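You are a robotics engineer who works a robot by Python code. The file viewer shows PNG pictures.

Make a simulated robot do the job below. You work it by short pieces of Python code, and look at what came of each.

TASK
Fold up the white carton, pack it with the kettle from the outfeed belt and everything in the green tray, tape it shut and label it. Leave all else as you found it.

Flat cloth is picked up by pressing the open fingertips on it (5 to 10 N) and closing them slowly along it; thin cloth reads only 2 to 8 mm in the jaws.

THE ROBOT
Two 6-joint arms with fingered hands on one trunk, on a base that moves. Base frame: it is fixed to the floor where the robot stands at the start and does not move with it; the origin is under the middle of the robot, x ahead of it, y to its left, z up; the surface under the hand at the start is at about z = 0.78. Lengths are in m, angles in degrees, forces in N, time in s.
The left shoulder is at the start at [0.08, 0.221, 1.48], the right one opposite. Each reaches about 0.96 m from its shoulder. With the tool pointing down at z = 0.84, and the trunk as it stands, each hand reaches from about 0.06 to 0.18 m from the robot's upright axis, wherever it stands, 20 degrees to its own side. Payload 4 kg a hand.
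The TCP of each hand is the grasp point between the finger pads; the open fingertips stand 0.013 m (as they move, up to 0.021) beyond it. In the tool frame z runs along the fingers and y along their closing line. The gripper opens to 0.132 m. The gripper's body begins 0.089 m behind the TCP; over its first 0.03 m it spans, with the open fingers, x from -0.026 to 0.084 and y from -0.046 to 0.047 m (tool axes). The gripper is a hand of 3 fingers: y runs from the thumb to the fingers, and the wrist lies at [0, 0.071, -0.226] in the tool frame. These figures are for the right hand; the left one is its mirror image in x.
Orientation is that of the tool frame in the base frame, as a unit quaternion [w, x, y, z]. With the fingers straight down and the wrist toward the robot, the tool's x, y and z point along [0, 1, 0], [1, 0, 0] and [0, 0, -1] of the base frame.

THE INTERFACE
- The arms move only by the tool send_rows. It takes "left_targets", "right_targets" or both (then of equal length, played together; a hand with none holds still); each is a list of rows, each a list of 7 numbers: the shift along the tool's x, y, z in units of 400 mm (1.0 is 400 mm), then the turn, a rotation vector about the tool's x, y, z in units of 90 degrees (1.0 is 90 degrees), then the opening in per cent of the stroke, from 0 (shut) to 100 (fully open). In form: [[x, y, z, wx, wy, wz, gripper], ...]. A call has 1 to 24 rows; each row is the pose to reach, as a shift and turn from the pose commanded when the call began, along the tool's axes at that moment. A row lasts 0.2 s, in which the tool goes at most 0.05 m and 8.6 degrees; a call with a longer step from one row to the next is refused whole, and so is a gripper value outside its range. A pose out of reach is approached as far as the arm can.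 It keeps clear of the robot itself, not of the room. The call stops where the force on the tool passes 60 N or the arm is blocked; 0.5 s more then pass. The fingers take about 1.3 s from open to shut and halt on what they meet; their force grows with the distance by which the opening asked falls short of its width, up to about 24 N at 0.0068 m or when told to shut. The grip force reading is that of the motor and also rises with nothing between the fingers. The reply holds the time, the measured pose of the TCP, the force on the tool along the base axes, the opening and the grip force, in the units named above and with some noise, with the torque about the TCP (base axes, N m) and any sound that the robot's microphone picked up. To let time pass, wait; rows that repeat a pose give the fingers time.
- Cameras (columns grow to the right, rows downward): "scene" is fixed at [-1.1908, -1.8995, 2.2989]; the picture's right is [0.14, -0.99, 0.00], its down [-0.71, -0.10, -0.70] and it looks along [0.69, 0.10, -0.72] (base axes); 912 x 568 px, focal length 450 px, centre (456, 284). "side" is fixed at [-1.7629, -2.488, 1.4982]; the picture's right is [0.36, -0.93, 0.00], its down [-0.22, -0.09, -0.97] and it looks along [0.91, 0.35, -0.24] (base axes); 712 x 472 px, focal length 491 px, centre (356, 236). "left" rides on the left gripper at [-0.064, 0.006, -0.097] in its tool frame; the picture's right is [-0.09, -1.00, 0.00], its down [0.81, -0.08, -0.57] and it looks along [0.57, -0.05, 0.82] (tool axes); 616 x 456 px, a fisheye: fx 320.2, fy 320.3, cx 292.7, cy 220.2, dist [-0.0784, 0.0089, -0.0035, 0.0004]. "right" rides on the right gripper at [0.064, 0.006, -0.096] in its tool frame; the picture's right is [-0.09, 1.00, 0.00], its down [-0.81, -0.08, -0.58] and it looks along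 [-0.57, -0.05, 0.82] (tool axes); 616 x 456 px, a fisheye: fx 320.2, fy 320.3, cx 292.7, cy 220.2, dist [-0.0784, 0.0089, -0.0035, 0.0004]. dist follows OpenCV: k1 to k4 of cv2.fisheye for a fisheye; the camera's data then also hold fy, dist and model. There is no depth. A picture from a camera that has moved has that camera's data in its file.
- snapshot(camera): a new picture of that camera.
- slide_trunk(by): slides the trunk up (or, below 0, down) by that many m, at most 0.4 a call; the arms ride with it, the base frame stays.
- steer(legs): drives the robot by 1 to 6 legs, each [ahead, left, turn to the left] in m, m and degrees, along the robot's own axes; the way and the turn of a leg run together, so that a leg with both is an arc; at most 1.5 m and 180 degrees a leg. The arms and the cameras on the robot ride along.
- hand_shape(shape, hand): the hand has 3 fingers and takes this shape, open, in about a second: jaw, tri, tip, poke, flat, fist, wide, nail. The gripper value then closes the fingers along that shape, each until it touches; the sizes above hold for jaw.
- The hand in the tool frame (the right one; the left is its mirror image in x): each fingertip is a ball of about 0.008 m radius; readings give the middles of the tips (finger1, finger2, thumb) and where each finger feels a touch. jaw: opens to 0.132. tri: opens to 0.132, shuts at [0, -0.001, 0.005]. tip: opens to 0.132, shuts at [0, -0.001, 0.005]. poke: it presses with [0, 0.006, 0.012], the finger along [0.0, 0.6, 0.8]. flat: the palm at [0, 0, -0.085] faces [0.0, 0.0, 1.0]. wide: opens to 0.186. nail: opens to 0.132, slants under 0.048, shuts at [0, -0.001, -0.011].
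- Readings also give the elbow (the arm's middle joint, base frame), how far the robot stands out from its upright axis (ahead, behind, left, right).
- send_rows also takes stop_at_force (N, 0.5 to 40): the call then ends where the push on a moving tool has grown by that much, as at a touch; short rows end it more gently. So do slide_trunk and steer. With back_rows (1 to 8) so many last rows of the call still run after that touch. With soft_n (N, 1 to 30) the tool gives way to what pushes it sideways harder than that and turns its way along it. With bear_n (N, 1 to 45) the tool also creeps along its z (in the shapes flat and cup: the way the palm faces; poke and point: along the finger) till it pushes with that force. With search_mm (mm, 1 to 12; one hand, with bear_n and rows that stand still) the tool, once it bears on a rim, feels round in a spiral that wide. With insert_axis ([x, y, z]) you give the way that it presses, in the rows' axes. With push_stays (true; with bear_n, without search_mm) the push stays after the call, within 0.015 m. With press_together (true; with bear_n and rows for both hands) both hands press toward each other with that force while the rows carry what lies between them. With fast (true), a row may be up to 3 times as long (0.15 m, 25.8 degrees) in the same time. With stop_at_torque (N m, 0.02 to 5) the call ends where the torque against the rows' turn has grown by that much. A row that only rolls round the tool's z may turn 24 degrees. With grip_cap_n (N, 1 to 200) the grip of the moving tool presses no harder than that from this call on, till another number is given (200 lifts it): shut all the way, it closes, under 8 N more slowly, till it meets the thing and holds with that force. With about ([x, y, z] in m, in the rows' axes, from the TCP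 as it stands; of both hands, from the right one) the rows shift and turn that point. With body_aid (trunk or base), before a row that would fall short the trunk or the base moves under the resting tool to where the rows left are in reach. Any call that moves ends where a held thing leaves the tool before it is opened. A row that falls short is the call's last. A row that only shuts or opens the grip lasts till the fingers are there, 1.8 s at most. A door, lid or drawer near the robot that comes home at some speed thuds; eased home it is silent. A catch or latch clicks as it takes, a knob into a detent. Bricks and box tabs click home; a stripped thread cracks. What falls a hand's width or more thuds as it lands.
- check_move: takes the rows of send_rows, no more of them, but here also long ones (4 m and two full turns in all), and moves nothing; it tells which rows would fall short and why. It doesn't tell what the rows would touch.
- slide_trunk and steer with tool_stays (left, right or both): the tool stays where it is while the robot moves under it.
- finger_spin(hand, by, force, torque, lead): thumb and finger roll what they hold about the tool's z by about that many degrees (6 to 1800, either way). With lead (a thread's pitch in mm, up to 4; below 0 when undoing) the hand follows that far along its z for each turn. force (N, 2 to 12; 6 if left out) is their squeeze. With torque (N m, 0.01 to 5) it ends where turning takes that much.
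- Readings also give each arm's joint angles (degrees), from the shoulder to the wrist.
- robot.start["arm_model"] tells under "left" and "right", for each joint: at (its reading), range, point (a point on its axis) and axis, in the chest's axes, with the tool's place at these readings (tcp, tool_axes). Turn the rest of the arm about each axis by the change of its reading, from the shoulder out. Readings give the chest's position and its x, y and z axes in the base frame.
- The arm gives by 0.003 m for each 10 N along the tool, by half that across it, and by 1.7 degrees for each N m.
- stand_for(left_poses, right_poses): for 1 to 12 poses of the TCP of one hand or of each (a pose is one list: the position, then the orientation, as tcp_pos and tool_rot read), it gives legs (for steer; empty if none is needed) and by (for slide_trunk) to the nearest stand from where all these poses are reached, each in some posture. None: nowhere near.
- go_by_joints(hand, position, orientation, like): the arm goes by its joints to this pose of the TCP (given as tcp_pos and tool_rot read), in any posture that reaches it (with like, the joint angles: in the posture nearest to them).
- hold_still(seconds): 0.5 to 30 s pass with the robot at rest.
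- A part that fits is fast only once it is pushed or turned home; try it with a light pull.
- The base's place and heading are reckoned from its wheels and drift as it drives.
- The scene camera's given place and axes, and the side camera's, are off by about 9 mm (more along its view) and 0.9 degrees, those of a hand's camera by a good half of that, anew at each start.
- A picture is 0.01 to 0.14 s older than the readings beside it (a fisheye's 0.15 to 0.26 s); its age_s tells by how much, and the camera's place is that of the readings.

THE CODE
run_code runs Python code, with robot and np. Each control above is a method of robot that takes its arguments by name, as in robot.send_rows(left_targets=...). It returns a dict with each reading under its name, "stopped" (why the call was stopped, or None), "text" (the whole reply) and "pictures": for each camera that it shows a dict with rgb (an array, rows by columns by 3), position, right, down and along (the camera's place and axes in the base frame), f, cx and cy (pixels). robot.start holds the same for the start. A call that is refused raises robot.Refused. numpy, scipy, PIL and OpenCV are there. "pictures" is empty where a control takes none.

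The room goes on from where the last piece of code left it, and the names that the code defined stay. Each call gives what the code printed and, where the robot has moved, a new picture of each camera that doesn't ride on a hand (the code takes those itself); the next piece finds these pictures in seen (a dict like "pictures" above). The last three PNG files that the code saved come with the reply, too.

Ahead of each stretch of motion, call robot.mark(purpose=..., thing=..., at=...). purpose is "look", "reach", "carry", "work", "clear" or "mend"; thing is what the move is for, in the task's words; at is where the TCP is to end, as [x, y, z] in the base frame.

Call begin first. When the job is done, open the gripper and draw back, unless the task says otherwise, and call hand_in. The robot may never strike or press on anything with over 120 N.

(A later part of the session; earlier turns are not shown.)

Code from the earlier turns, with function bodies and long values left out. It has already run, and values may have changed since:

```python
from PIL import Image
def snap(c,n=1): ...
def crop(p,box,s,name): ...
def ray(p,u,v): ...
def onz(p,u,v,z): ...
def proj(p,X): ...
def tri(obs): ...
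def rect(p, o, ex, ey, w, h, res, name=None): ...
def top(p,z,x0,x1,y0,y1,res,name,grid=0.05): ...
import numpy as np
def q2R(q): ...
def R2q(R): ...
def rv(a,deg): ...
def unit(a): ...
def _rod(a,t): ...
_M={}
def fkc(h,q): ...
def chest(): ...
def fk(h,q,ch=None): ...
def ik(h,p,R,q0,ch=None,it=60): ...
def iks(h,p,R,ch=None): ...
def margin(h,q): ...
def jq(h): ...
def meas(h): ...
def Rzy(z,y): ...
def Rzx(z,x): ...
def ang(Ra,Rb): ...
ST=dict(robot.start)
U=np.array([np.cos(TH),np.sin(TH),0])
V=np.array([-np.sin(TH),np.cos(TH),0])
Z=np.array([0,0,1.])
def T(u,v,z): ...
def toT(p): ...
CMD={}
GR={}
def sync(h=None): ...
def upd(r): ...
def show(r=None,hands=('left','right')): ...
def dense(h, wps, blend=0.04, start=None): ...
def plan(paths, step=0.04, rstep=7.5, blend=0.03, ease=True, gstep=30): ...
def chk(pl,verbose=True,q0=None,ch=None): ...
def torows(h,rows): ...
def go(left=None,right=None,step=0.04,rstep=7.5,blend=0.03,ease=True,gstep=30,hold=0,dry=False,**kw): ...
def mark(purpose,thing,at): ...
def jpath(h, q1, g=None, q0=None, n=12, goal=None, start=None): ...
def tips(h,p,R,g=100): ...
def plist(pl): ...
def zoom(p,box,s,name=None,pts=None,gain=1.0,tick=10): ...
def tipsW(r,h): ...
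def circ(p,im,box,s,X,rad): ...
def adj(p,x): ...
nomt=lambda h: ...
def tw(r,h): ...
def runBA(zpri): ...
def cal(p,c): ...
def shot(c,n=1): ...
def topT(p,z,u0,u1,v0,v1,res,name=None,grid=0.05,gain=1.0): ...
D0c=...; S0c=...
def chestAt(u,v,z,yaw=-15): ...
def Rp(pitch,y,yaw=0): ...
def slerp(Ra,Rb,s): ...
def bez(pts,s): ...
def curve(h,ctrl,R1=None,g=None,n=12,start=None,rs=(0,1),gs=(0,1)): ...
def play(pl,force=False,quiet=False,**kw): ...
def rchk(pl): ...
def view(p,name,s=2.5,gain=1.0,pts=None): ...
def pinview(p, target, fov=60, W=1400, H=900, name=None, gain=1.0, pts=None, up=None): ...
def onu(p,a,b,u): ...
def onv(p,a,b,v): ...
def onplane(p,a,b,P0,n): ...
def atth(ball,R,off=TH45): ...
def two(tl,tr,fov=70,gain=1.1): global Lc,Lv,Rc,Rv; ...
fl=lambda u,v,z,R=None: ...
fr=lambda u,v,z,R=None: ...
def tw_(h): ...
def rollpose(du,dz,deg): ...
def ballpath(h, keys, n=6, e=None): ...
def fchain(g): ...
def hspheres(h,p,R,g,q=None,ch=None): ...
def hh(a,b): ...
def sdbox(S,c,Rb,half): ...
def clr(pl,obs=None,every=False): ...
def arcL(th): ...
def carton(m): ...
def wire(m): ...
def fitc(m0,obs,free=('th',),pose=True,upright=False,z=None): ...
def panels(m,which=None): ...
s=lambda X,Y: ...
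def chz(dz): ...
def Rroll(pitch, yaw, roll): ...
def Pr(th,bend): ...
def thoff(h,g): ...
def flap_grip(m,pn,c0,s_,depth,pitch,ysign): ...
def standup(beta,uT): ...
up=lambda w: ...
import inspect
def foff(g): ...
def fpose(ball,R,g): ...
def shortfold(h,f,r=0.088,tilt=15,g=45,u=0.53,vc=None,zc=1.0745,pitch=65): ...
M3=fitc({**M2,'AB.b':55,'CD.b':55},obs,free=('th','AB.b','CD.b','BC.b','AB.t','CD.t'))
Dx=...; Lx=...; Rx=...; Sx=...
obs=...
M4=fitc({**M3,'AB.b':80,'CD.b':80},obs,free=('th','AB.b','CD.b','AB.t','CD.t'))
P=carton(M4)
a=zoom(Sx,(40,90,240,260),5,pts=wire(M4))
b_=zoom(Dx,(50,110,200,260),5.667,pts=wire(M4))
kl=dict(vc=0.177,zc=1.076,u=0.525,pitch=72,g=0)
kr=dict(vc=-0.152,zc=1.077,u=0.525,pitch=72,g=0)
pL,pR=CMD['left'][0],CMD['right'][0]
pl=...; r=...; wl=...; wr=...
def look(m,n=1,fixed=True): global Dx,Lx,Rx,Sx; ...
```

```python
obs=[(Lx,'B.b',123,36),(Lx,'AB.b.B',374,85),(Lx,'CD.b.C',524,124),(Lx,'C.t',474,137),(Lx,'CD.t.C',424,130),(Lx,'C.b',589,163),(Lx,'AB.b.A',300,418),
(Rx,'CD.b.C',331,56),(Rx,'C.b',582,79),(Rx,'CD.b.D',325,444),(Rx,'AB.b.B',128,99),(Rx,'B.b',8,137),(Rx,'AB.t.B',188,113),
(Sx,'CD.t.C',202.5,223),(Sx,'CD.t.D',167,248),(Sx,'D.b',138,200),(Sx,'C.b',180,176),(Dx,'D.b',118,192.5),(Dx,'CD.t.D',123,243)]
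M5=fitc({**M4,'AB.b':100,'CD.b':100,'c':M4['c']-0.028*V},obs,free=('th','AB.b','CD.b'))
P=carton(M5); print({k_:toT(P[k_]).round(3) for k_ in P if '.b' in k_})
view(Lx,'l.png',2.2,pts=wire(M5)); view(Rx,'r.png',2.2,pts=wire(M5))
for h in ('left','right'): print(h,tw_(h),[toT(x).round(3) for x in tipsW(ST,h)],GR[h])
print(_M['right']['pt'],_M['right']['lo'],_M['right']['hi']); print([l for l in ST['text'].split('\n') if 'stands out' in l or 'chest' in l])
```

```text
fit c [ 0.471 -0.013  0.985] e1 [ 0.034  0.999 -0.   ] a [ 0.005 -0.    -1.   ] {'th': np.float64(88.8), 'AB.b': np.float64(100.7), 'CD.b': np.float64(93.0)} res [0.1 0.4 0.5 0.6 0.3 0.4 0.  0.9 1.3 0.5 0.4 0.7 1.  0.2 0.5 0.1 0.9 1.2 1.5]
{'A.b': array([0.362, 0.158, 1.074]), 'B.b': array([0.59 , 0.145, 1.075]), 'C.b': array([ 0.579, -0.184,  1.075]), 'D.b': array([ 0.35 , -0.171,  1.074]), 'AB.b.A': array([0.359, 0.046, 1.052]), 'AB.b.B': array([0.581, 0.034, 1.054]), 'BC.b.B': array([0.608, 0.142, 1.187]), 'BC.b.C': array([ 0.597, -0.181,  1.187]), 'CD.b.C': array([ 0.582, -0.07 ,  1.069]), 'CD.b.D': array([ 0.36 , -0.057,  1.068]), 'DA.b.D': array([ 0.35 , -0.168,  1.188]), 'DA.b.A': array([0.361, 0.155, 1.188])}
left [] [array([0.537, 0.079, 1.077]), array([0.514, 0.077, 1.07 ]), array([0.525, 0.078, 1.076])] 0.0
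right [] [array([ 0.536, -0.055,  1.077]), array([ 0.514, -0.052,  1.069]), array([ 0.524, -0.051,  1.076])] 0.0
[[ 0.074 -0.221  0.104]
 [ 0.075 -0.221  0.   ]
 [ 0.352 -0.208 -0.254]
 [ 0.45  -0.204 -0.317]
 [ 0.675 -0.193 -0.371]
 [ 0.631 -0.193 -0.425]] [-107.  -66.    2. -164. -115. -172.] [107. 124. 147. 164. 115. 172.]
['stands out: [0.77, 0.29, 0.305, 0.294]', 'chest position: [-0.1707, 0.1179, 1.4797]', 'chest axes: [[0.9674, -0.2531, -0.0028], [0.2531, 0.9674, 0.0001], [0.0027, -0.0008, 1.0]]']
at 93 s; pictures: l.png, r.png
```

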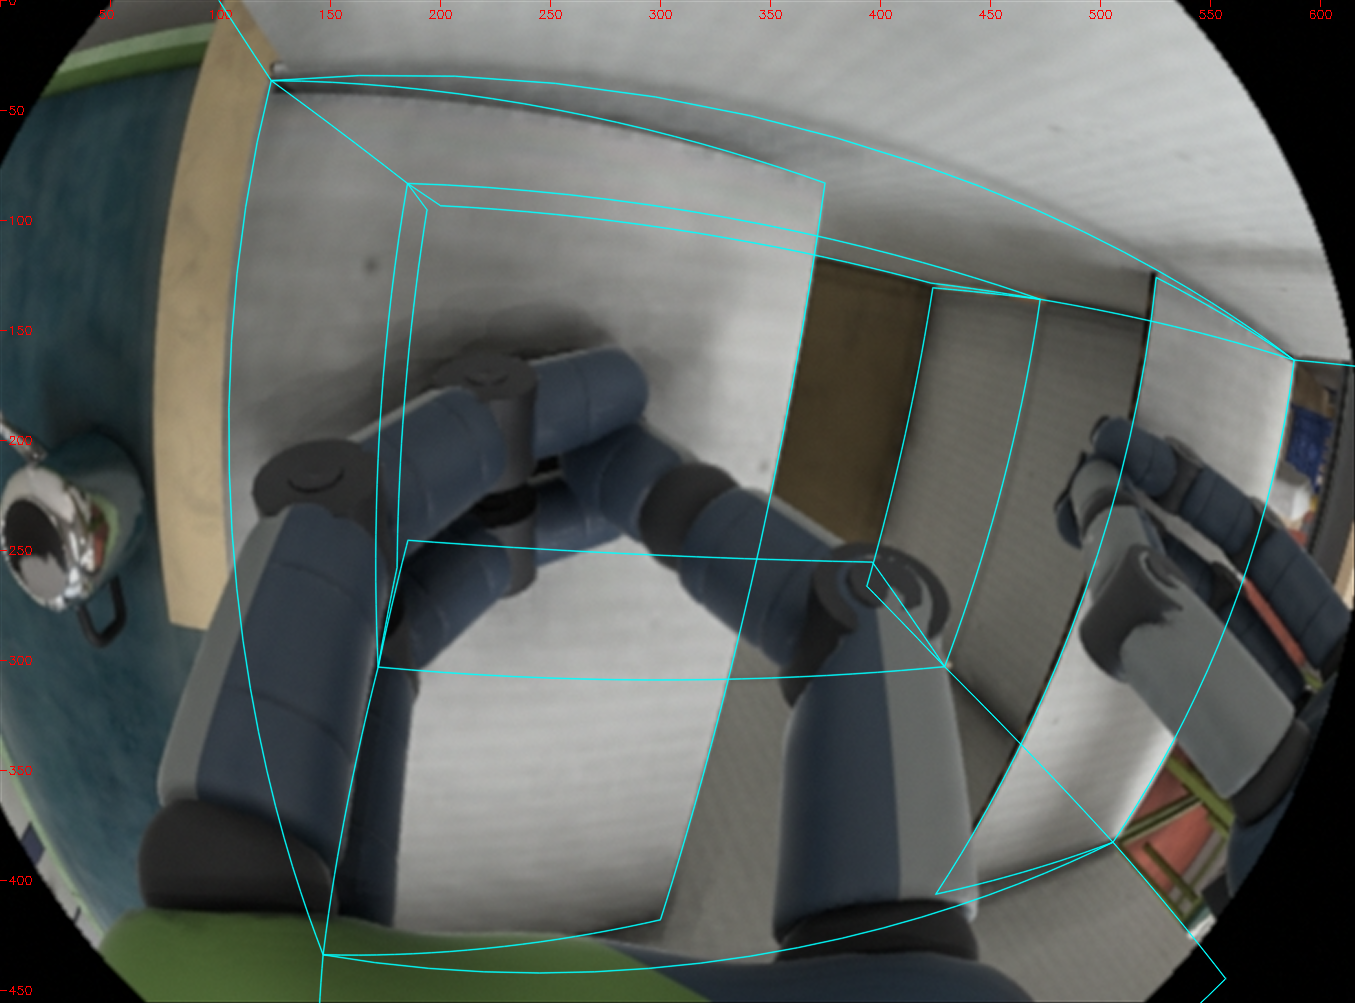

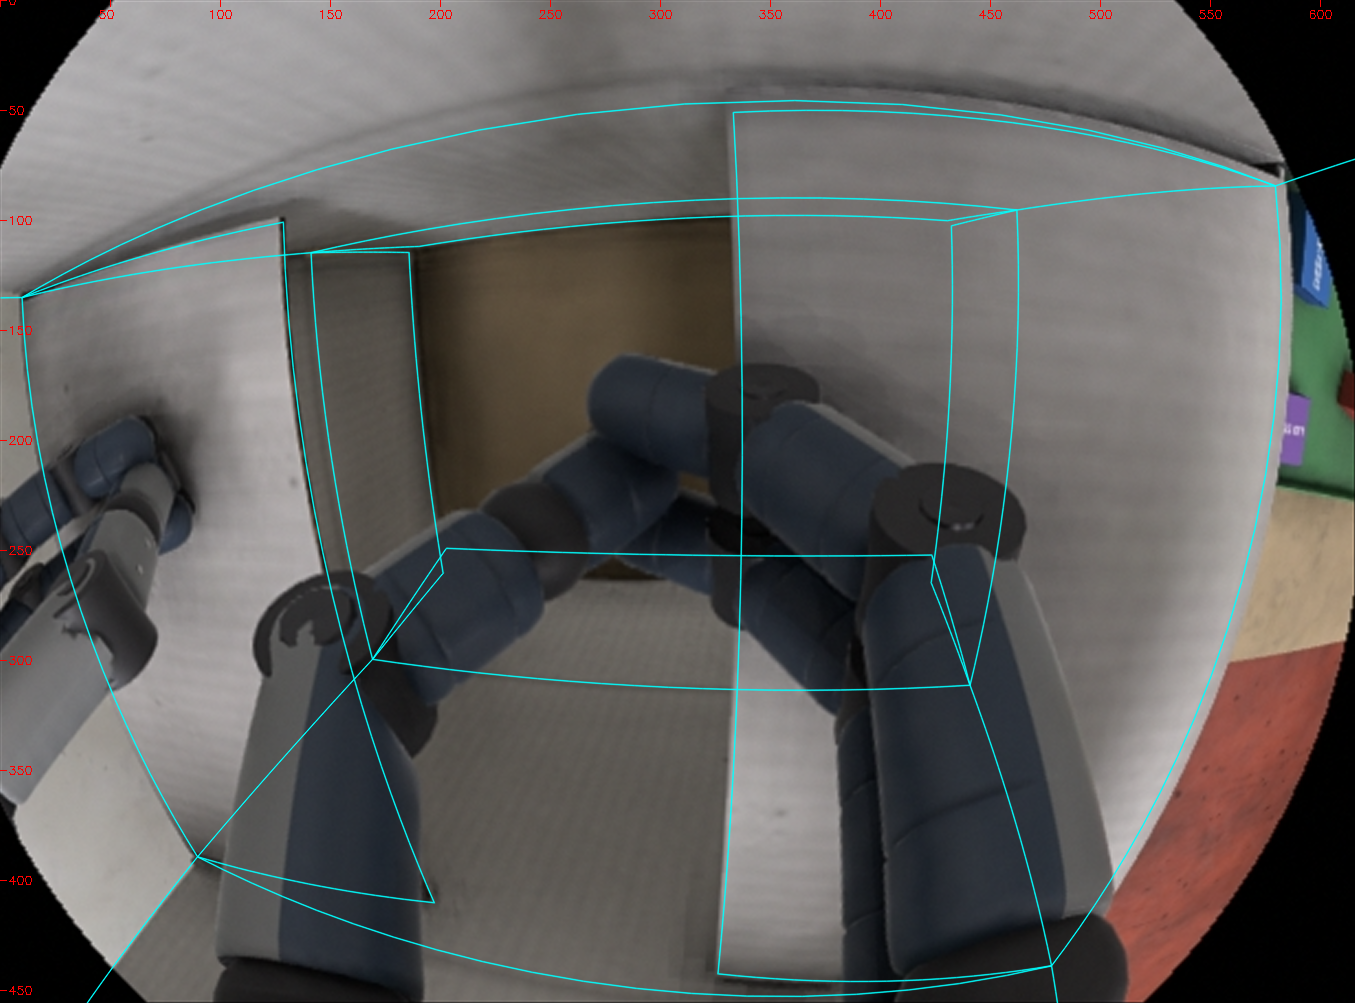

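```python
def ring(c,r): return np.array([c+r*(np.cos(t)*U+np.sin(t)*V) for t in np.linspace(0,2*np.pi,17)])
a=zoom(D0c,(0,40,160,440),2.5,pts=[ring(np.array([0,0,z]),0.15) for z in (1.0,1.2,1.4,1.6)],tick=20)
b_=zoom(S0c,(0,0,200,470),2.13,pts=[ring(np.array([0,0,z]),0.15) for z in (1.0,1.2,1.4,1.6)],tick=20)
Image.fromarray(np.hstack([a[:1000],b_[:1000]])).save('a.png')
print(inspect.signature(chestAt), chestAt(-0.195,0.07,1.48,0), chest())
```

```text
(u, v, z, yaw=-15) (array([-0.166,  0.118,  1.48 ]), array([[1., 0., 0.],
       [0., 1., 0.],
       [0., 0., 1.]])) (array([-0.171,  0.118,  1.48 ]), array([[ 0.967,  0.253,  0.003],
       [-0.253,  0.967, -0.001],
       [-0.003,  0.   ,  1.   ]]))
at 93 s; pictures: a.png
```

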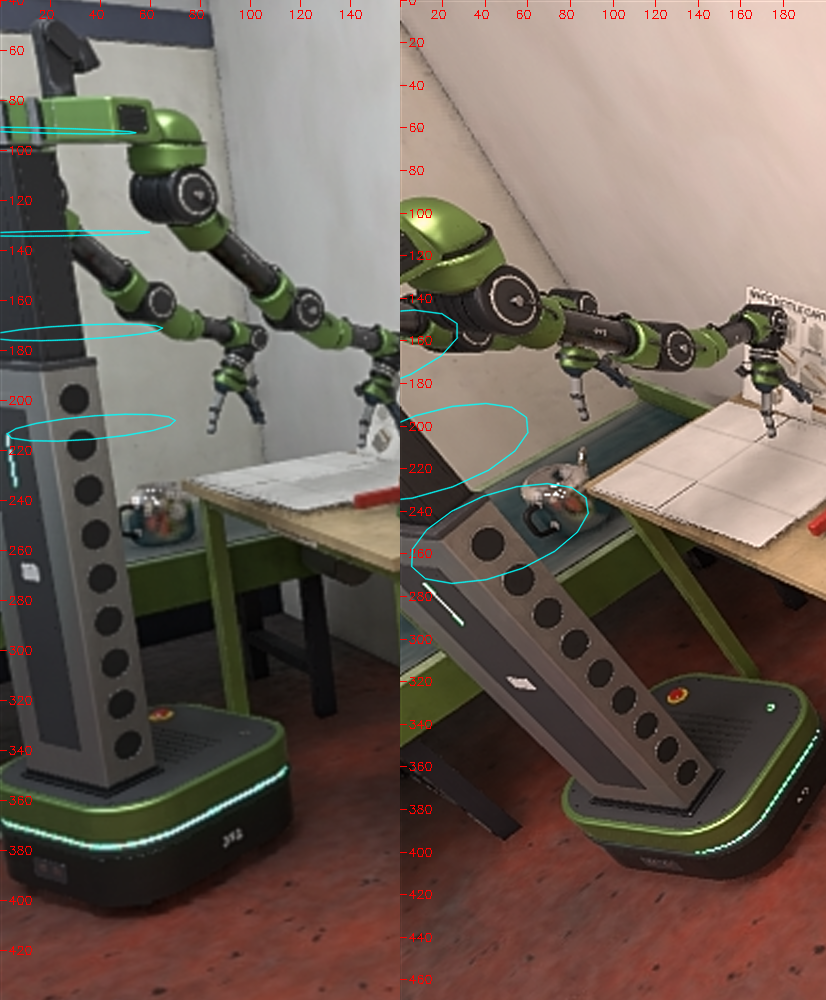

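```python
print(toT(chestAt(-0.195,0.07,1.48)[1][:,0]))
# gun frame: origin roll centre mid-width; ga = toward handle end, gl = leading side, gw = toward plate
GUN0=dict(o=T(0.568,-0.301,0.808),a=-U,l=-V,w=-Z)
ROL=(-0.104,0.060)   # roller centre (a,l) from roll centre
def gunR(beta,mv=None):
    mv=-U if mv is None else mv; b=np.radians(beta)
    a=Z*np.cos(b)+mv*np.sin(b); l=mv*np.cos(b)-Z*np.sin(b); return np.stack([a,l,np.cross(a,l)],1)
G0=np.stack([-U,-V,np.cross(-U,-V)],1); print('third axis lying',toT(G0[:,2]),'in use',toT(gunR(0)[:,2]))
def gun_tool(roller,beta,Rrel):
    G=gunR(beta); return roller-G@np.array([ROL[0],ROL[1],0]),G@Rrel
C0=(0.485,0.04)
def tape_poses(Rrel,zt):
    uf,un=C0[0]+0.166,C0[0]-0.166
    return [gun_tool(T(u,C0[1],z),b,Rrel) for u,z,b in ((uf+0.04,zt+0.03,0),(uf+0.012,zt-0.055,0),(uf+0.012,zt,0),(uf,zt+0.012,3),(C0[0],zt+0.012,10),(un+0.05,zt+0.012,40),(un-0.012,zt,52),(un-0.012,zt-0.06,52),(un-0.012,zt-0.06,25),(un-0.02,zt-0.06,0))]
def seq(h,poses,ch,q0):
    q=q0; es=[];ms=[];qs=[]
    for p,R in poses:
        q,e=ik(h,p,R,q,ch); es.append(e); ms.append(margin(h,q)); qs.append(q)
    return max(es),min(ms),qs
for nm,Rg in (('fingers right',Rp(90,-V)),('fingers left',Rp(90,V)),('fr 75',Rp(75,-V)),('fl 75',Rp(75,V))):
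    Rrel=G0.T@Rg
    for ub,vb,zc in ((-0.05,0.02,1.40),(0.0,0.02,1.40),(0.0,0.02,1.48),(0.04,0.02,1.48),(0.04,0.02,1.40)):
        ch=chestAt(ub,vb,zc); q0=np.array([0,40,70,0,-90,90 if 'r' in nm[1:2] or 'right' in nm else -90.])
        e,m_,qs=seq('right',[(GUN0['o'],Rg)],ch,q0)
        tp=tape_poses(Rrel,1.078)
        mid=[(GUN0['o']+(tp[0][0]-GUN0['o'])*s+Z*0.1*np.sin(np.pi*s),slerp(Rg,tp[0][1],s)) for s in (0.25,0.5,0.75)]
        e2,m2,qs2=seq('right',mid+tp,ch,qs[0])
        print(nm,ub,vb,zc,'pick %.3f %.0f'%(e,m_),qs[0].round(0),'tape %.3f %.0f'%(e2,m2),qs2[4].round(0),qs2[10].round(0))
```

```text
[ 1. -0.  0.]
third axis lying [0. 0. 1.] in use [ 0. -1.  0.]
fingers right -0.05 0.02 1.4 pick 0.000 18 [ 18.  31.  54.  38. -97.  73.] tape 0.201 -1 [ -1.  42.  50.  88. -49. 173.] [ -5. -30. 129. 120. -58. 127.]
fingers right 0.0 0.02 1.4 pick 0.000 12 [  19.   22.   69.   38. -103.   76.] tape 0.213 -1 [ -1.  33.  67.  81. -50. 173.] [ -6. -39. 133. 123. -59. 121.]
fingers right 0.0 0.02 1.48 pick 0.000 25 [ 19.  26.  49.  37. -90.  66.] tape 0.116 -1 [ -2.  33.  54.  93. -49. 173.] [ -6. -37. 119. 128. -66. 110.]
fingers right 0.04 0.02 1.48 pick 0.000 20 [ 21.  18.  61.  37. -95.  67.] tape 0.126 -1 [ -2.  25.  67.  89. -48. 173.] [ -9. -43. 121. 131. -66. 105.]
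fingers right 0.04 0.02 1.4 pick 0.000 9 [  21.   15.   78.   39. -106.   76.] tape 0.222 -1 [ -1.  26.  78.  78. -50. 173.] [ -9. -46. 136. 126. -59. 115.]
fingers left -0.05 0.02 1.4 pick 0.000 28 [  3.  26.  62. -40. -87. -91.] tape 0.898 -1 [  -1.   70.    1.   76. -116.  -23.] [ -18.   28.  148.  131. -116. -173.]
fingers left 0.0 0.02 1.4 pick 0.000 25 [  3.  17.  76. -40. -90. -95.] tape 1.166 -1 [  -1.   58.   24.   81. -116.  -12.] [ -18.  125.    1.   60.  -62. -173.]
fingers left 0.0 0.02 1.48 pick 0.000 36 [  3.  20.  58. -41. -79. -85.] tape 1.258 -1 [  -1.   63.    1.   72. -116.  -31.] [ -16.  125.    1.  133.  -93. -173.]
fingers left 0.04 0.02 1.48 pick 0.000 34 [  4.  12.  69. -41. -81. -87.] tape 1.211 -1 [  -1.   62.    1.   71. -116.  -33.] [ -19.  125.    1.  119. -116. -173.]
fingers left 0.04 0.02 1.4 pick 0.000 23 [  4.  10.  85. -40. -92. -96.] tape 0.259 -1 [  -1.   60.   17.   78. -116.  -17.] [  -4.  -26.  146.   71. -116.  -26.]
fr 75 -0.05 0.02 1.4 pick 0.000 23 [ 20.  21.  69.  42. -92.  66.] tape 0.259 -1 [ -2.  44.  58.  66. -52. 173.] [ -9. -38. 139. 111. -43. 123.]
fr 75 0.0 0.02 1.4 pick 0.000 19 [ 22.  13.  81.  42. -96.  66.] tape 0.258 -1 [ -2.  35.  74.  61. -56. 173.] [-14. -47. 142. 119. -42. 111.]
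fr 75 0.0 0.02 1.48 pick 0.000 30 [ 22.  15.  64.  42. -85.  57.] tape 0.181 -1 [ -2.  32.  64.  69. -50. 173.] [-14. -45. 128. 129. -48.  97.]
fr 75 0.04 0.02 1.48 pick 0.000 27 [ 24.   9.  73.  42. -88.  57.] tape 0.187 -1 [ -2.  25.  76.  66. -52. 173.] [-24. -51. 130. 140. -45.  83.]
fr 75 0.04 0.02 1.4 pick 0.000 17 [ 24.   7.  88.  42. -98.  66.] tape 0.270 -1 [ -2.  29.  84.  58. -58. 173.] [-24. -55. 144. 131. -37.  95.]
fl 75 -0.05 0.02 1.4 pick 0.000 37 [  3.  16.  77. -40. -78. -84.] tape 0.098 -1 [  -1.   63.   24.   70. -116.   -5.] [  -5.  -14.  144.   64. -116.  -11.]
fl 75 0.0 0.02 1.4 pick 0.000 35 [  4.   8.  87. -40. -80. -87.] tape 0.219 -1 [  -2.   62.   24.   70. -116.   -6.] [  -7.  -23.  148.   62. -116.  -14.]
fl 75 0.0 0.02 1.48 pick 0.000 46 [  4.   9.  71. -42. -69. -77.] tape 1.239 -1 [  -2.   65.    5.   63. -115.  -22.] [ -45.  125.    1.   69. -116. -173.]
fl 75 0.04 0.02 1.48 pick 0.000 45 [  4.   3.  79. -42. -70. -78.] tape 0.925 -1 [  -2.   66.    1.   62. -116.  -25.] [ -58.   20.  148.   96. -116. -173.]
fl 75 0.04 0.02 1.4 pick 0.000 34 [  4.   1.  95. -39. -81. -88.] tape 0.295 -1 [  -2.   57.   33.   75. -116.    0.] [  -9.  -32.  148.   59. -116.  -17.]
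at 93 s; pictures: none, as the robot has not moved
```

```python
print(_M['right']['R'].T@_M['right']['ax'][5])
def gripR(phi,lean=0):
    y=U*np.cos(np.radians(phi))+V*np.sin(np.radians(phi)); return Rzy(-Z,y)@rv([0,1,0],lean)
def tape_poses(Rrel,zt,b0=-4):
    uf,un=C0[0]+0.166,C0[0]-0.166
    return [gun_tool(T(u,C0[1],z),b,Rrel) for u,z,b in ((uf+0.035,zt+0.03,b0),(uf+0.03,zt-0.055,b0),(uf+0.012,zt,0),(uf,zt+0.012,3),(C0[0],zt+0.012,10),(un+0.05,zt+0.012,40),(un-0.012,zt,52),(un-0.012,zt-0.06,52),(un-0.012,zt-0.06,25),(un-0.02,zt-0.06,0))]
res=[]
for phi in (-90,-75,-60,-45,110,125,140):
  for lean in (0,):
    Rg=gripR(phi,lean); Rrel=G0.T@Rg
    for ub in (-0.08,-0.04,0.0,0.04):
      for vb in (-0.05,0.02,0.09):
        for zc in (1.42,1.5,1.58):
            ch=chestAt(ub,vb,zc); q0=np.array([10,30,60,35,-90,80.]) if phi<0 else np.array([5,20,60,-40,-80,-100.])
            e,m_,qs=seq('right',[(GUN0['o'],Rg)],ch,q0)
            if e>0.002: continue
            tp=tape_poses(Rrel,1.078)
            mid=[(GUN0['o']+(tp[0][0]-GUN0['o'])*s+Z*0.1*np.sin(np.pi*s),slerp(Rg,tp[0][1],s)) for s in (0.25,0.5,0.75)]
            e2,m2,qs2=seq('right',mid+tp,ch,qs[0])
            if e2<0.002: res.append((min(m_,m2),phi,lean,ub,vb,zc,qs[0].round(0),qs2[4].round(0),qs2[10].round(0),qs2[12].round(0)))
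res.sort(key=lambda x:-x[0])
for x in res[:25]: print(round(x[0]),*x[1:])
```

```text
[-0.    -0.643  0.766]
9 -75 0 0.0 -0.05 1.5 [ 11.  28.  42.  35. -90.  58.] [ -8.  51.  12. 123. -53. 131.] [-29. -30. 111. 141. -61.  79.] [-22. -24. 113. 109. -30. 152.]
6 -75 0 0.0 0.02 1.5 [ 18.  33.  32.  32. -90.  50.] [ -1.  45.  25. 114. -55. 141.] [ -6. -33. 112. 131. -78.  96.] [ -4. -26. 115. 104. -48. 159.]
1 -60 0 0.04 -0.05 1.5 [  11.   22.   51.   30. -101.   48.] [ -9.  36.  38. 124. -54. 125.] [-33. -33. 111. 141. -69.  64.] [-26. -28. 113. 131. -36. 119.]
0 -75 0 0.04 -0.05 1.5 [ 12.  19.  56.  35. -95.  60.] [ -9.  33.  47. 111. -45. 150.] [-37. -35. 113. 147. -58.  70.] [-27. -29. 117. 116. -27. 144.]
at 93 s; pictures: none, as the robot has not moved
```

```python
def marg2(h,q):
    lo=_M[h]['lo'].copy(); d=np.minimum(q-lo,_M[h]['hi']-q); return d
res=[]
for phi in (-90,-80,-70,-60):
  for lean in (-20,0,20):
    Rg=gripR(phi,lean); Rrel=G0.T@Rg
    for ub in (-0.03,0.0,0.03):
      for vb in (-0.05,0.0,0.05,0.1):
        for zc in (1.45,1.5,1.55):
            ch=chestAt(ub,vb,zc); q0=np.array([10,30,60,35,-90,80.])
            e,m_,qs=seq('right',[(GUN0['o'],Rg)],ch,q0)
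            if e>0.002: continue
            tp=tape_poses(Rrel,1.078,-2)
            mid=[(GUN0['o']+(tp[0][0]-GUN0['o'])*s+Z*0.1*np.sin(np.pi*s),slerp(Rg,tp[0][1],s)) for s in (0.25,0.5,0.75)]
            e2,m2,qs2=seq('right',mid+tp,ch,qs[0])
            if e2<0.002: res.append((min(m_,m2),phi,lean,ub,vb,zc,np.array([qs[0]]+qs2)))
res.sort(key=lambda x:-x[0])
for x in res[:14]:
    d=np.array([marg2('right',q) for q in x[6]]); print(round(x[0]),*x[1:6],'min per joint',d.min(0).round(0),'at',d.argmin(0))
print(res[0][6].round(0))
print(toT(gripR(-90,20)[:,2]))
```

```text
11 -60 20 -0.03 0.0 1.5 min per joint [86. 27. 21. 22. 11. 15.] at [11 10  9 11  1  8]
10 -60 20 -0.03 -0.05 1.5 min per joint [69. 31. 22. 10. 14. 14.] at [11 10  9 11  1  8]
9 -80 0 0.03 -0.05 1.55 min per joint [71. 31. 19. 14. 17.  9.] at [11 10  5 11  1  4]
8 -60 20 0.0 0.0 1.5 min per joint [80. 23. 18. 17.  8. 10.] at [11 10  9 11  1  4]
8 -60 20 0.03 0.0 1.55 min per joint [70. 21. 24.  8. 10. 17.] at [11 10  9 11  1  4]
7 -70 0 0.03 -0.05 1.5 min per joint [74. 31. 24. 21.  7. 14.] at [11 10 10 11  1  4]
7 -70 0 0.0 0.0 1.5 min per joint [91. 32. 18. 31.  7. 15.] at [ 0 10  5 11  1  8]
7 -60 20 0.03 0.05 1.55 min per joint [79. 19. 19. 30.  7. 17.] at [ 0 10  0 11  1  4]
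6 -80 0 0.03 0.0 1.55 min per joint [89. 28. 24. 26. 14.  6.] at [ 0 10  0 11  1  4]
6 -70 0 -0.03 -0.05 1.45 min per joint [83. 39. 10. 29.  8.  6.] at [11 10  5 11  1  8]
6 -60 20 0.03 0.0 1.5 min per joint [70. 19. 15.  9.  6.  6.] at [11 10  9 11  1  4]
5 -70 0 -0.03 0.0 1.45 min per joint [92. 37. 19. 33.  5.  5.] at [ 0 10 10 11  1  8]
5 -70 0 0.0 0.05 1.5 min per joint [86. 32. 12. 35.  5. 13.] at [ 0 10  0 11  1  8]
5 -70 20 0.0 0.0 1.55 min per joint [77. 23. 23. 12. 18.  5.] at [11 10  9 11  1  4]
[[  20.   31.   34.   38.  -90.   24.]
 [  15.   32.   56.   61. -104.   71.]
 [  10.   38.   61.   79.  -92.  108.]
 [   4.   39.   61.   86.  -69.  133.]
 [  -5.   38.   61.   86.  -42.  155.]
 [  -5.   38.   46.  102.  -42.  134.]
 [  -5.   32.   66.   89.  -41.  151.]
 [  -5.   29.   73.   88.  -41.  152.]
 [  -8.    1.  111.   83.  -39.  157.]
 [ -14.  -27.  126.  124.  -46.   94.]
 [ -21.  -39.  126.  139.  -56.   64.]
 [ -21.  -36.  115.  142.  -63.   58.]
 [ -17.  -33.  122.  126.  -40.   96.]
 [ -13.  -26.  123.   88.  -33.  151.]]
[ 0.342  0.    -0.94 ]
at 93 s; pictures: none, as the robot has not moved
```

```python
def ball_now(h):
    t=tipsW(ST,h); return toT(t[1])
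def tipdown(h,ballT,pitch,tilt):
    # closed hand: place the lower (near) fingertip ball
    sg=1 if h=='left' else -1; R=rv(U,-sg*tilt)@Rp(pitch,sg*V)
    off=np.array([0.012*sg,0.001,0.004]); return (T(*ballT)-R@off,R,0)
for h in ('left','right'): print(ball_now(h), toT(meas(h)[1].T@(tipsW(ST,h)[1]-meas(h)[0])) , (meas(h)[1].T@(tipsW(ST,h)[1]-meas(h)[0])).round(4))
def arc(vc,sg,f,r): 
    fr=np.radians(f); return vc-sg*r*np.sin(fr)+sg*0.0095*np.cos(fr), 1.0745+r*np.cos(fr)+0.0095*np.sin(fr)
wl=[];wr=[]
for dv,fl,fr_,rr,pit,tl in ((0.02,101,95,0.108,75,6),(0.042,102,102,0.082,78,4),(0.045,111,111,0.074,80,2),(0.045,120,120,0.072,82,0)):
    wl.append(tipdown('left',(0.514,*arc(0.149+dv,1,fl,0.0715)),pit,tl)); wr.append(tipdown('right',(0.514,*arc(-0.181+dv,-1,fr_,rr)),pit,tl))
pl=go(left=wl,right=wr,step=0.012,blend=0.003,dry=True,hold=2); plist(pl)
Mq={**M5,'c':M5['c']+0.045*V}
clr(pl,panels(Mq,['DA.b','BC.b','AB','CD']))
```

```text
[0.514 0.077 1.07 ] [0.011 0.004 0.003] [0.012 0.001 0.003]
[ 0.514 -0.052  1.069] [-0.012 -0.002  0.004] [-0.012  0.001  0.004]
 chk left 9 rows err 0.0001  margin 26 jump 3 end [ -9.  43.  61.  38. -89. 100.]
 chk right 9 rows err 0.0002  margin 20 jump 3 end [ -1.  41.  65.  40. -95.  96.]
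l [0.524 0.081 1.075] f [0.525 0.088 1.069] th [0.525 0.073 1.071] g0 [-11.  36.  73.  44. -82. 100.]
l [0.524 0.092 1.076] f [0.526 0.099 1.071] th [0.526 0.083 1.073] g0 [-10.  38.  72.  43. -85. 101.]
l [0.525 0.104 1.077] f [0.526 0.111 1.071] th [0.526 0.095 1.073] g0 [-10.  39.  70.  42. -87. 101.]
l [0.525 0.116 1.076] f [0.526 0.123 1.07 ] th [0.526 0.107 1.071] g0 [ -9.  40.  69.  42. -89. 101.]
l [0.525 0.122 1.067] f [0.526 0.13  1.062] th [0.526 0.114 1.062] g0 [ -9.  41.  66.  40. -89. 101.]
l [0.525 0.125 1.056] f [0.526 0.133 1.051] th [0.526 0.117 1.052] g0 [ -9.  42.  63.  39. -89. 100.]
l [0.525 0.126 1.053] f [0.526 0.134 1.048] th [0.526 0.118 1.048] g0 [ -9.  43.  61.  38. -89. 100.]
l [0.525 0.126 1.053] f [0.526 0.134 1.048] th [0.526 0.118 1.048] g0 [ -9.  43.  61.  38. -89. 100.]
l [0.525 0.126 1.053] f [0.526 0.134 1.048] th [0.526 0.118 1.048] g0 [ -9.  43.  61.  38. -89. 100.]
r [ 0.524 -0.052  1.076] f [ 0.525 -0.06   1.07 ] th [ 0.525 -0.044  1.073] g0 [  1.  34.  77.  48. -91.  94.]
r [ 0.524 -0.052  1.08 ] f [ 0.526 -0.06   1.074] th [ 0.526 -0.044  1.076] g0 [  0.  36.  76.  46. -92.  96.]
r [ 0.525 -0.054  1.079] f [ 0.526 -0.061  1.073] th [ 0.526 -0.045  1.075] g0 [ -0.  37.  74.  45. -94.  96.]
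r [ 0.525 -0.056  1.074] f [ 0.526 -0.063  1.069] th [ 0.526 -0.047  1.07 ] g0 [ -0.  38.  72.  44. -94.  96.]
r [ 0.525 -0.061  1.066] f [ 0.526 -0.069  1.06 ] th [ 0.526 -0.053  1.061] g0 [ -1.  39.  69.  42. -95.  96.]
r [ 0.525 -0.066  1.056] f [ 0.526 -0.074  1.051] th [ 0.526 -0.058  1.051] g0 [ -1.  40.  66.  41. -95.  96.]
r [ 0.525 -0.068  1.052] f [ 0.526 -0.076  1.047] th [ 0.526 -0.06   1.047] g0 [ -1.  41.  65.  40. -95.  96.]
r [ 0.525 -0.068  1.052] f [ 0.526 -0.076  1.047] th [ 0.526 -0.06   1.047] g0 [ -1.  41.  65.  40. -95.  96.]
r [ 0.525 -0.068  1.052] f [ 0.526 -0.076  1.047] th [ 0.526 -0.06   1.047] g0 [ -1.  41.  65.  40. -95.  96.]
 clear: {'hands': (0.04, 'row', 0, 'sph', 8, 8), 'l-AB': (0.017, 'row', 6, 'sph', 21), 'l-BC.b': (0.003, 'row', 6, 'sph', 42), 'l-CD': (0.172, 'row', 0, 'sph', 8), 'l-DA.b': (0.018, 'row', 0, 'sph', 53), 'l-table': (0.258, 'row', 8, 'sph', 13), 'r-AB': (0.202, 'row', 2, 'sph', 8), 'r-BC.b': (-0.004, 'row', 6, 'sph', 42), 'r-CD': (0.016, 'row', 8, 'sph', 34), 'r-DA.b': (0.019, 'row', 6, 'sph', 52), 'r-table': (0.258, 'row', 8, 'sph', 26)}
at 93 s; pictures: none, as the robot has not moved
```

```python
wl=[];wr=[]
for dv,fl,fr_,rr,pit,tl in ((0.02,101,95,0.108,75,6),(0.042,102,102,0.082,77,4),(0.045,111,111,0.074,77.5,2),(0.045,120,120,0.072,78,0)):
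    wl.append(tipdown('left',(0.514,*arc(0.149+dv,1,fl,0.0715)),pit,tl)); wr.append(tipdown('right',(0.514,*arc(-0.181+dv,-1,fr_,rr)),pit,tl))
pl=go(left=wl,right=wr,step=0.010,blend=0.003,dry=True,hold=2)
clr(pl,panels(Mq,['DA.b','BC.b']))
mark('work','short bottom flaps of the white carton',pl['right'][-1][0])
r=play(pl)
look({**Mq,'AB.b':120,'CD.b':120})
for h in ('left','right'): print(h,tw_(h))
```

```text
chk left 11 rows err 0.0002  margin 27 jump 2 end [ -9.  40.  67.  38. -88.  99.]
 chk right 11 rows err 0.0002  margin 21 jump 2 end [ -1.  38.  70.  40. -94.  94.]
 clear: {'hands': (0.039, 'row', 0, 'sph', 8, 8), 'l-BC.b': (0.012, 'row', 8, 'sph', 42), 'l-DA.b': (0.017, 'row', 0, 'sph', 53), 'l-table': (0.258, 'row', 10, 'sph', 13), 'r-BC.b': (0.005, 'row', 8, 'sph', 42), 'r-DA.b': (0.017, 'row', 8, 'sph', 53), 'r-table': (0.258, 'row', 10, 'sph', 26)}
 chk left 11 rows err 0.0002  margin 27 jump 2 end [ -9.  40.  67.  38. -88.  99.]
 chk right 11 rows err 0.0002  margin 21 jump 2 end [ -1.  38.  70.  40. -94.  94.]
t 95.7 stopped: None
  left T [0.526 0.12  1.065] F(T) [-2.1 -7.5 24.7] tq [0.46 0.15 0.1 ] w 0.0 gf 12.1 q [-10.  40.  69.  37. -89. 101.] err [ 0.8 -6.4 11.8] 0.6
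  right T [ 0.524 -0.068  1.055] F(T) [-0.4  5.5  1.2] tq [ 0.04 -0.01 -0.03] w 0.0 gf 24.0 q [ -1.  37.  71.  40. -94.  95.] err [-1.3 -0.1  1.8] 0.6
   | left_mean force: [-3.46, -8.12, 24.58]
   | left_touch: [[-0.01, 0.0238, -0.0024], [0.0126, 0.0199, -0.004], -]
   | right_mean force: [1.99, 4.34, 0.83]
   | left joints allow a turn about the tool's z of: [70.0, -70.0]
   | right joints allow a turn about the tool's z of: [70.0, -40.0]
left [array([0.535, 0.144, 1.07 ]), array([0.512, 0.14 , 1.067]), None]
right []
at 97 s; pictures: scene, side, hands.png, a.png
```

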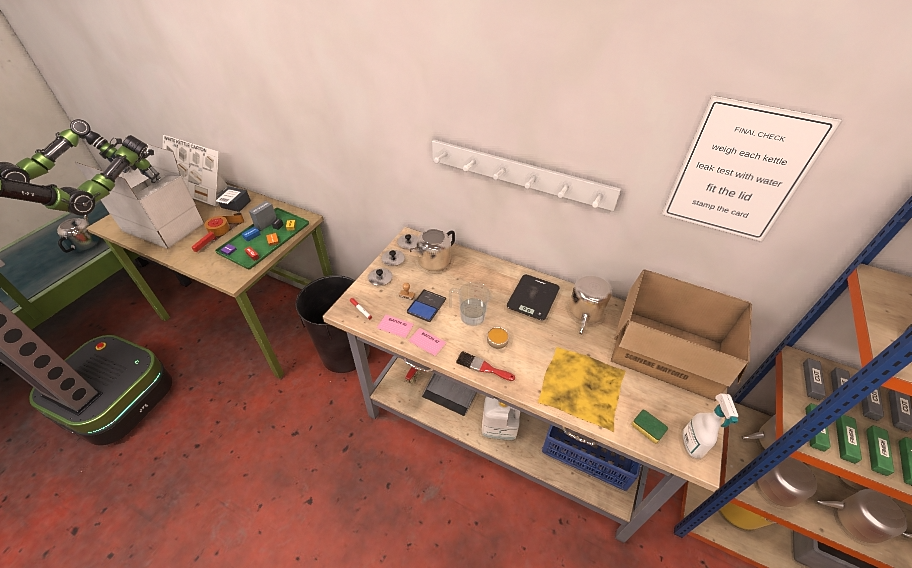

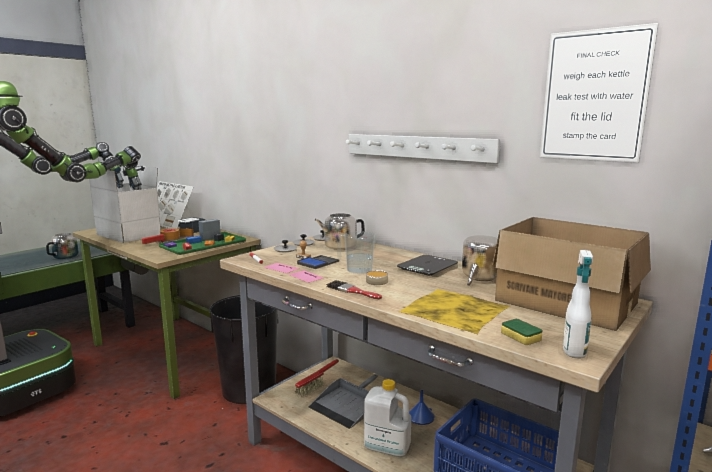

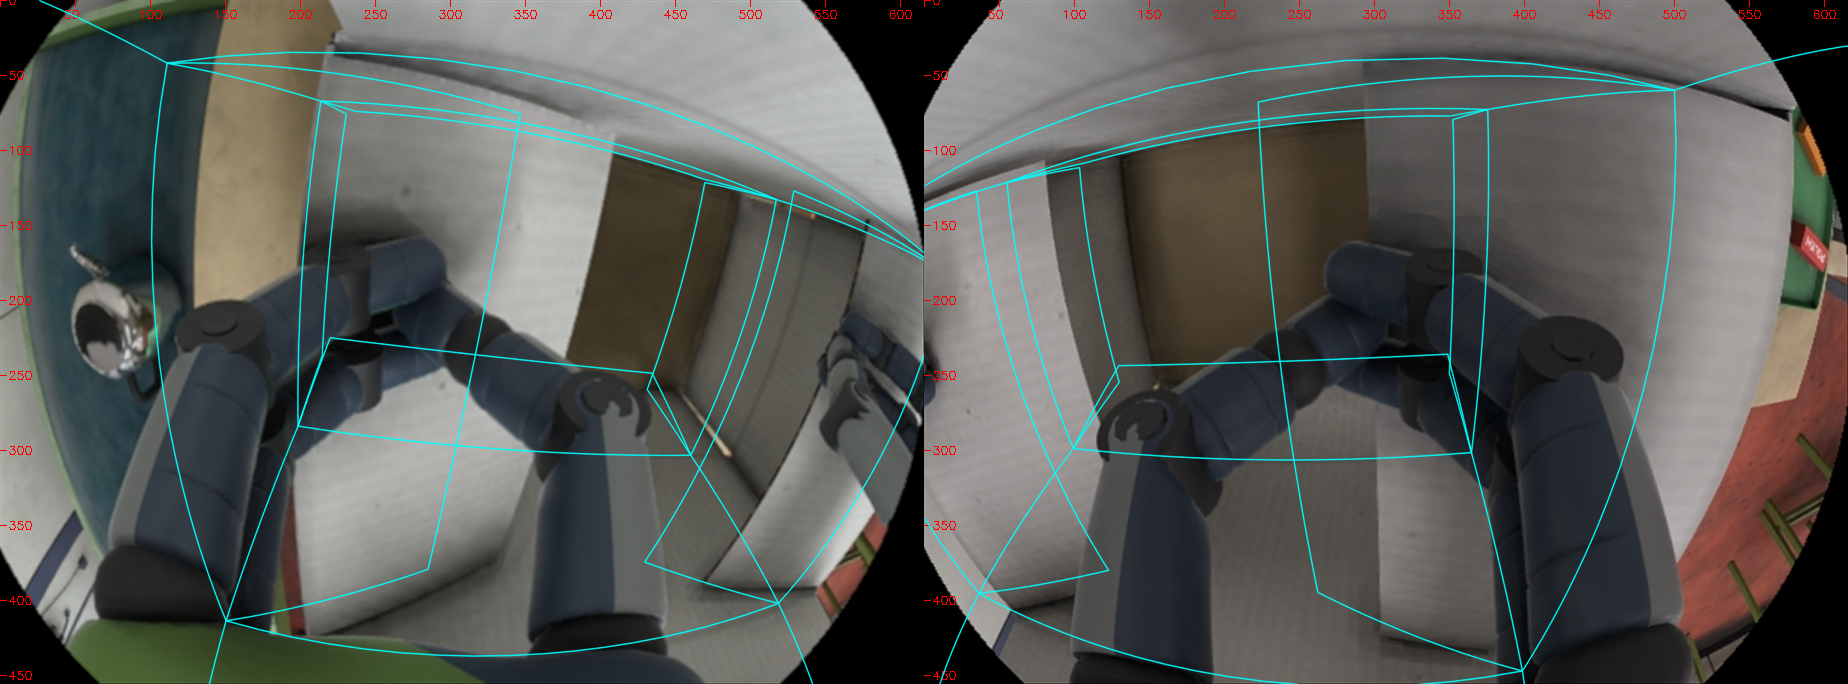

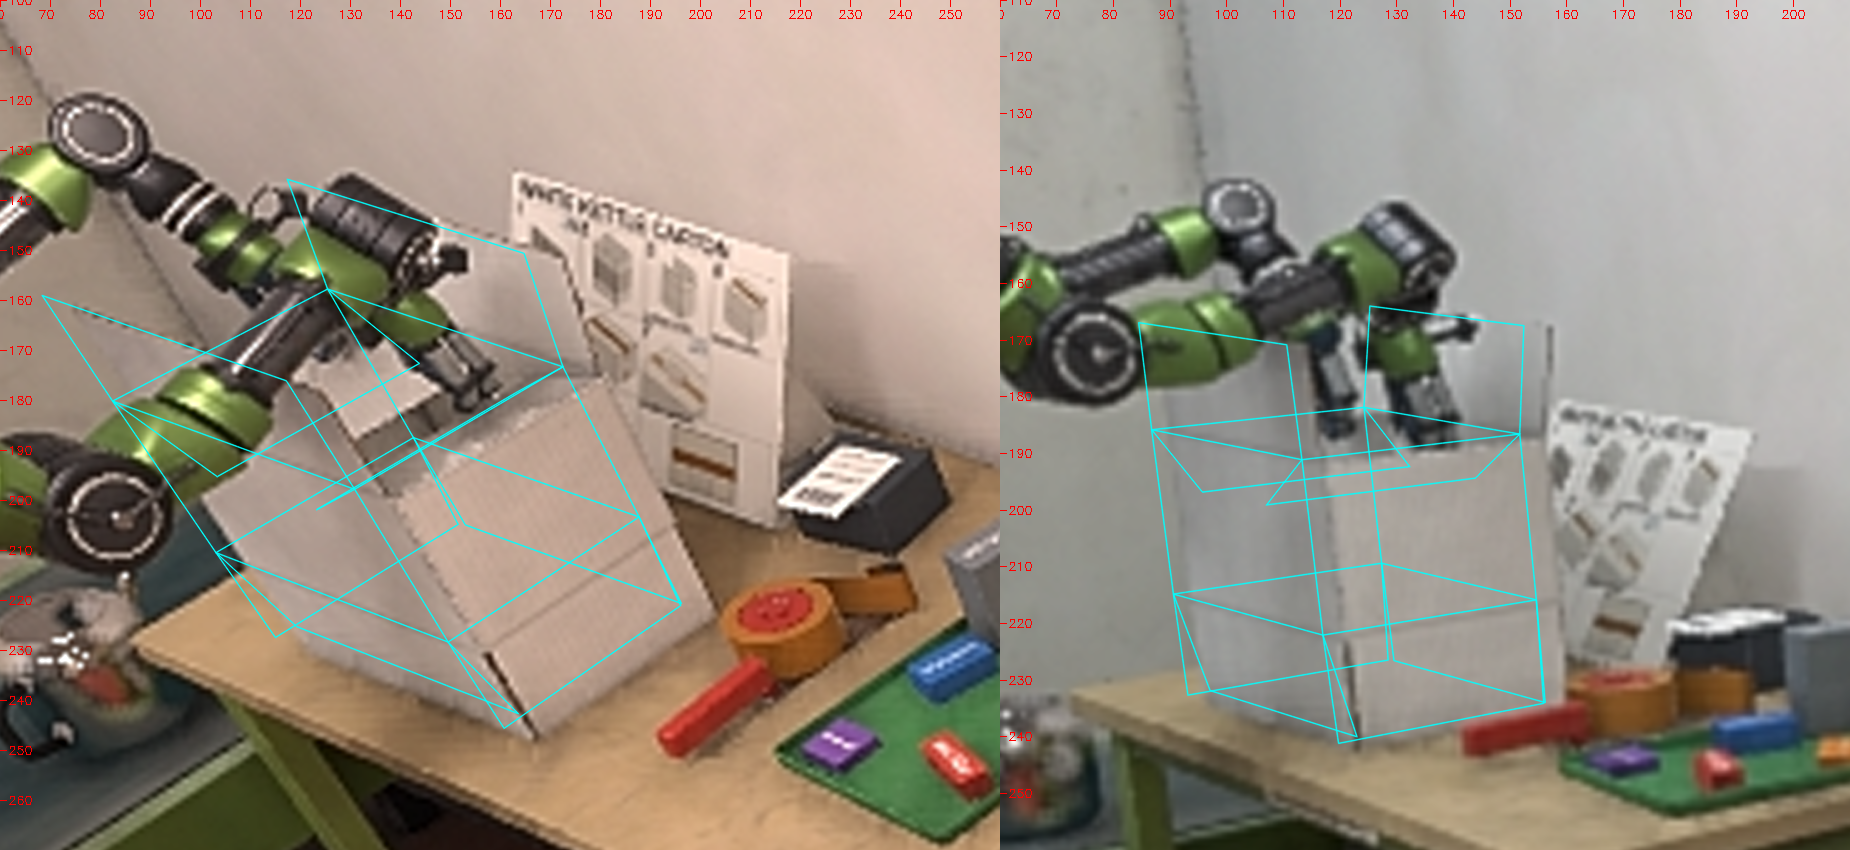

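```python
obs=[(Lx,'B.b',222,30),(Lx,'AB.b.B',411,90),(Lx,'CD.b.C',579,146),(Lx,'C.t',543,144),(Lx,'CD.t.C',494,128),(Lx,'D.t',487,304),(Lx,'CD.t.D',452,260),(Lx,'CD.b.D',467,387),(Lx,'D.b',545,394),(Lx,'AB.b.A',328,377),(Lx,'A.b',205,423),
(Rx,'CD.b.C',293,43),(Rx,'C.b',578,82),(Rx,'CD.b.D',304,423),(Rx,'AB.b.B',81,107),
(Sx,'CD.t.C',202.5,223),(Sx,'CD.t.D',167,248),(Sx,'D.b',138,200),(Sx,'C.b',180,176),(Dx,'D.b',118,192.5),(Dx,'CD.t.D',123,243)]
M6=fitc({**M5,'AB.b':120,'CD.b':102},obs,free=('th','AB.b','CD.b'))
P=carton(M6); print({k_:toT(P[k_]).round(3) for k_ in P if '.b' in k_})
view(Lx,'l.png',2.2,pts=wire(M6)); view(Rx,'r.png',2.2,pts=wire(M6))
for h in ('left','right'): print(h,tw_(h),[toT(x).round(3) for x in tipsW(ST,h)],GR[h])
```

```text
fit c [ 0.471 -0.013  0.985] e1 [ 0.035  0.999 -0.005] a [ 0.002 -0.005 -1.   ] {'th': np.float64(88.2), 'AB.b': np.float64(125.0), 'CD.b': np.float64(104.9)} res [0.2 0.2 0.3 1.2 0.6 1.4 0.7 0.8 1.3 1.1 0.7 0.8 0.6 0.5 0.4 0.3 0.4 0.4 1.  1.7 1.6]
{'A.b': array([0.362, 0.16 , 1.073]), 'B.b': array([0.591, 0.145, 1.074]), 'C.b': array([ 0.579, -0.184,  1.076]), 'D.b': array([ 0.351, -0.169,  1.075]), 'AB.b.A': array([0.359, 0.066, 1.008]), 'AB.b.B': array([0.582, 0.051, 1.009]), 'BC.b.B': array([0.609, 0.142, 1.186]), 'BC.b.C': array([ 0.598, -0.181,  1.188]), 'CD.b.C': array([ 0.584, -0.074,  1.046]), 'CD.b.D': array([ 0.361, -0.059,  1.045]), 'DA.b.D': array([ 0.351, -0.165,  1.189]), 'DA.b.A': array([0.362, 0.157, 1.187])}
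left [array([0.535, 0.144, 1.07 ]), array([0.512, 0.14 , 1.067]), None] [array([0.538, 0.121, 1.065]), array([0.514, 0.117, 1.06 ]), array([0.526, 0.117, 1.062])] 0.0
right [] [array([ 0.536, -0.07 ,  1.054]), array([ 0.513, -0.066,  1.05 ]), array([ 0.524, -0.067,  1.054])] 0.0
at 97 s; pictures: l.png, r.png
```

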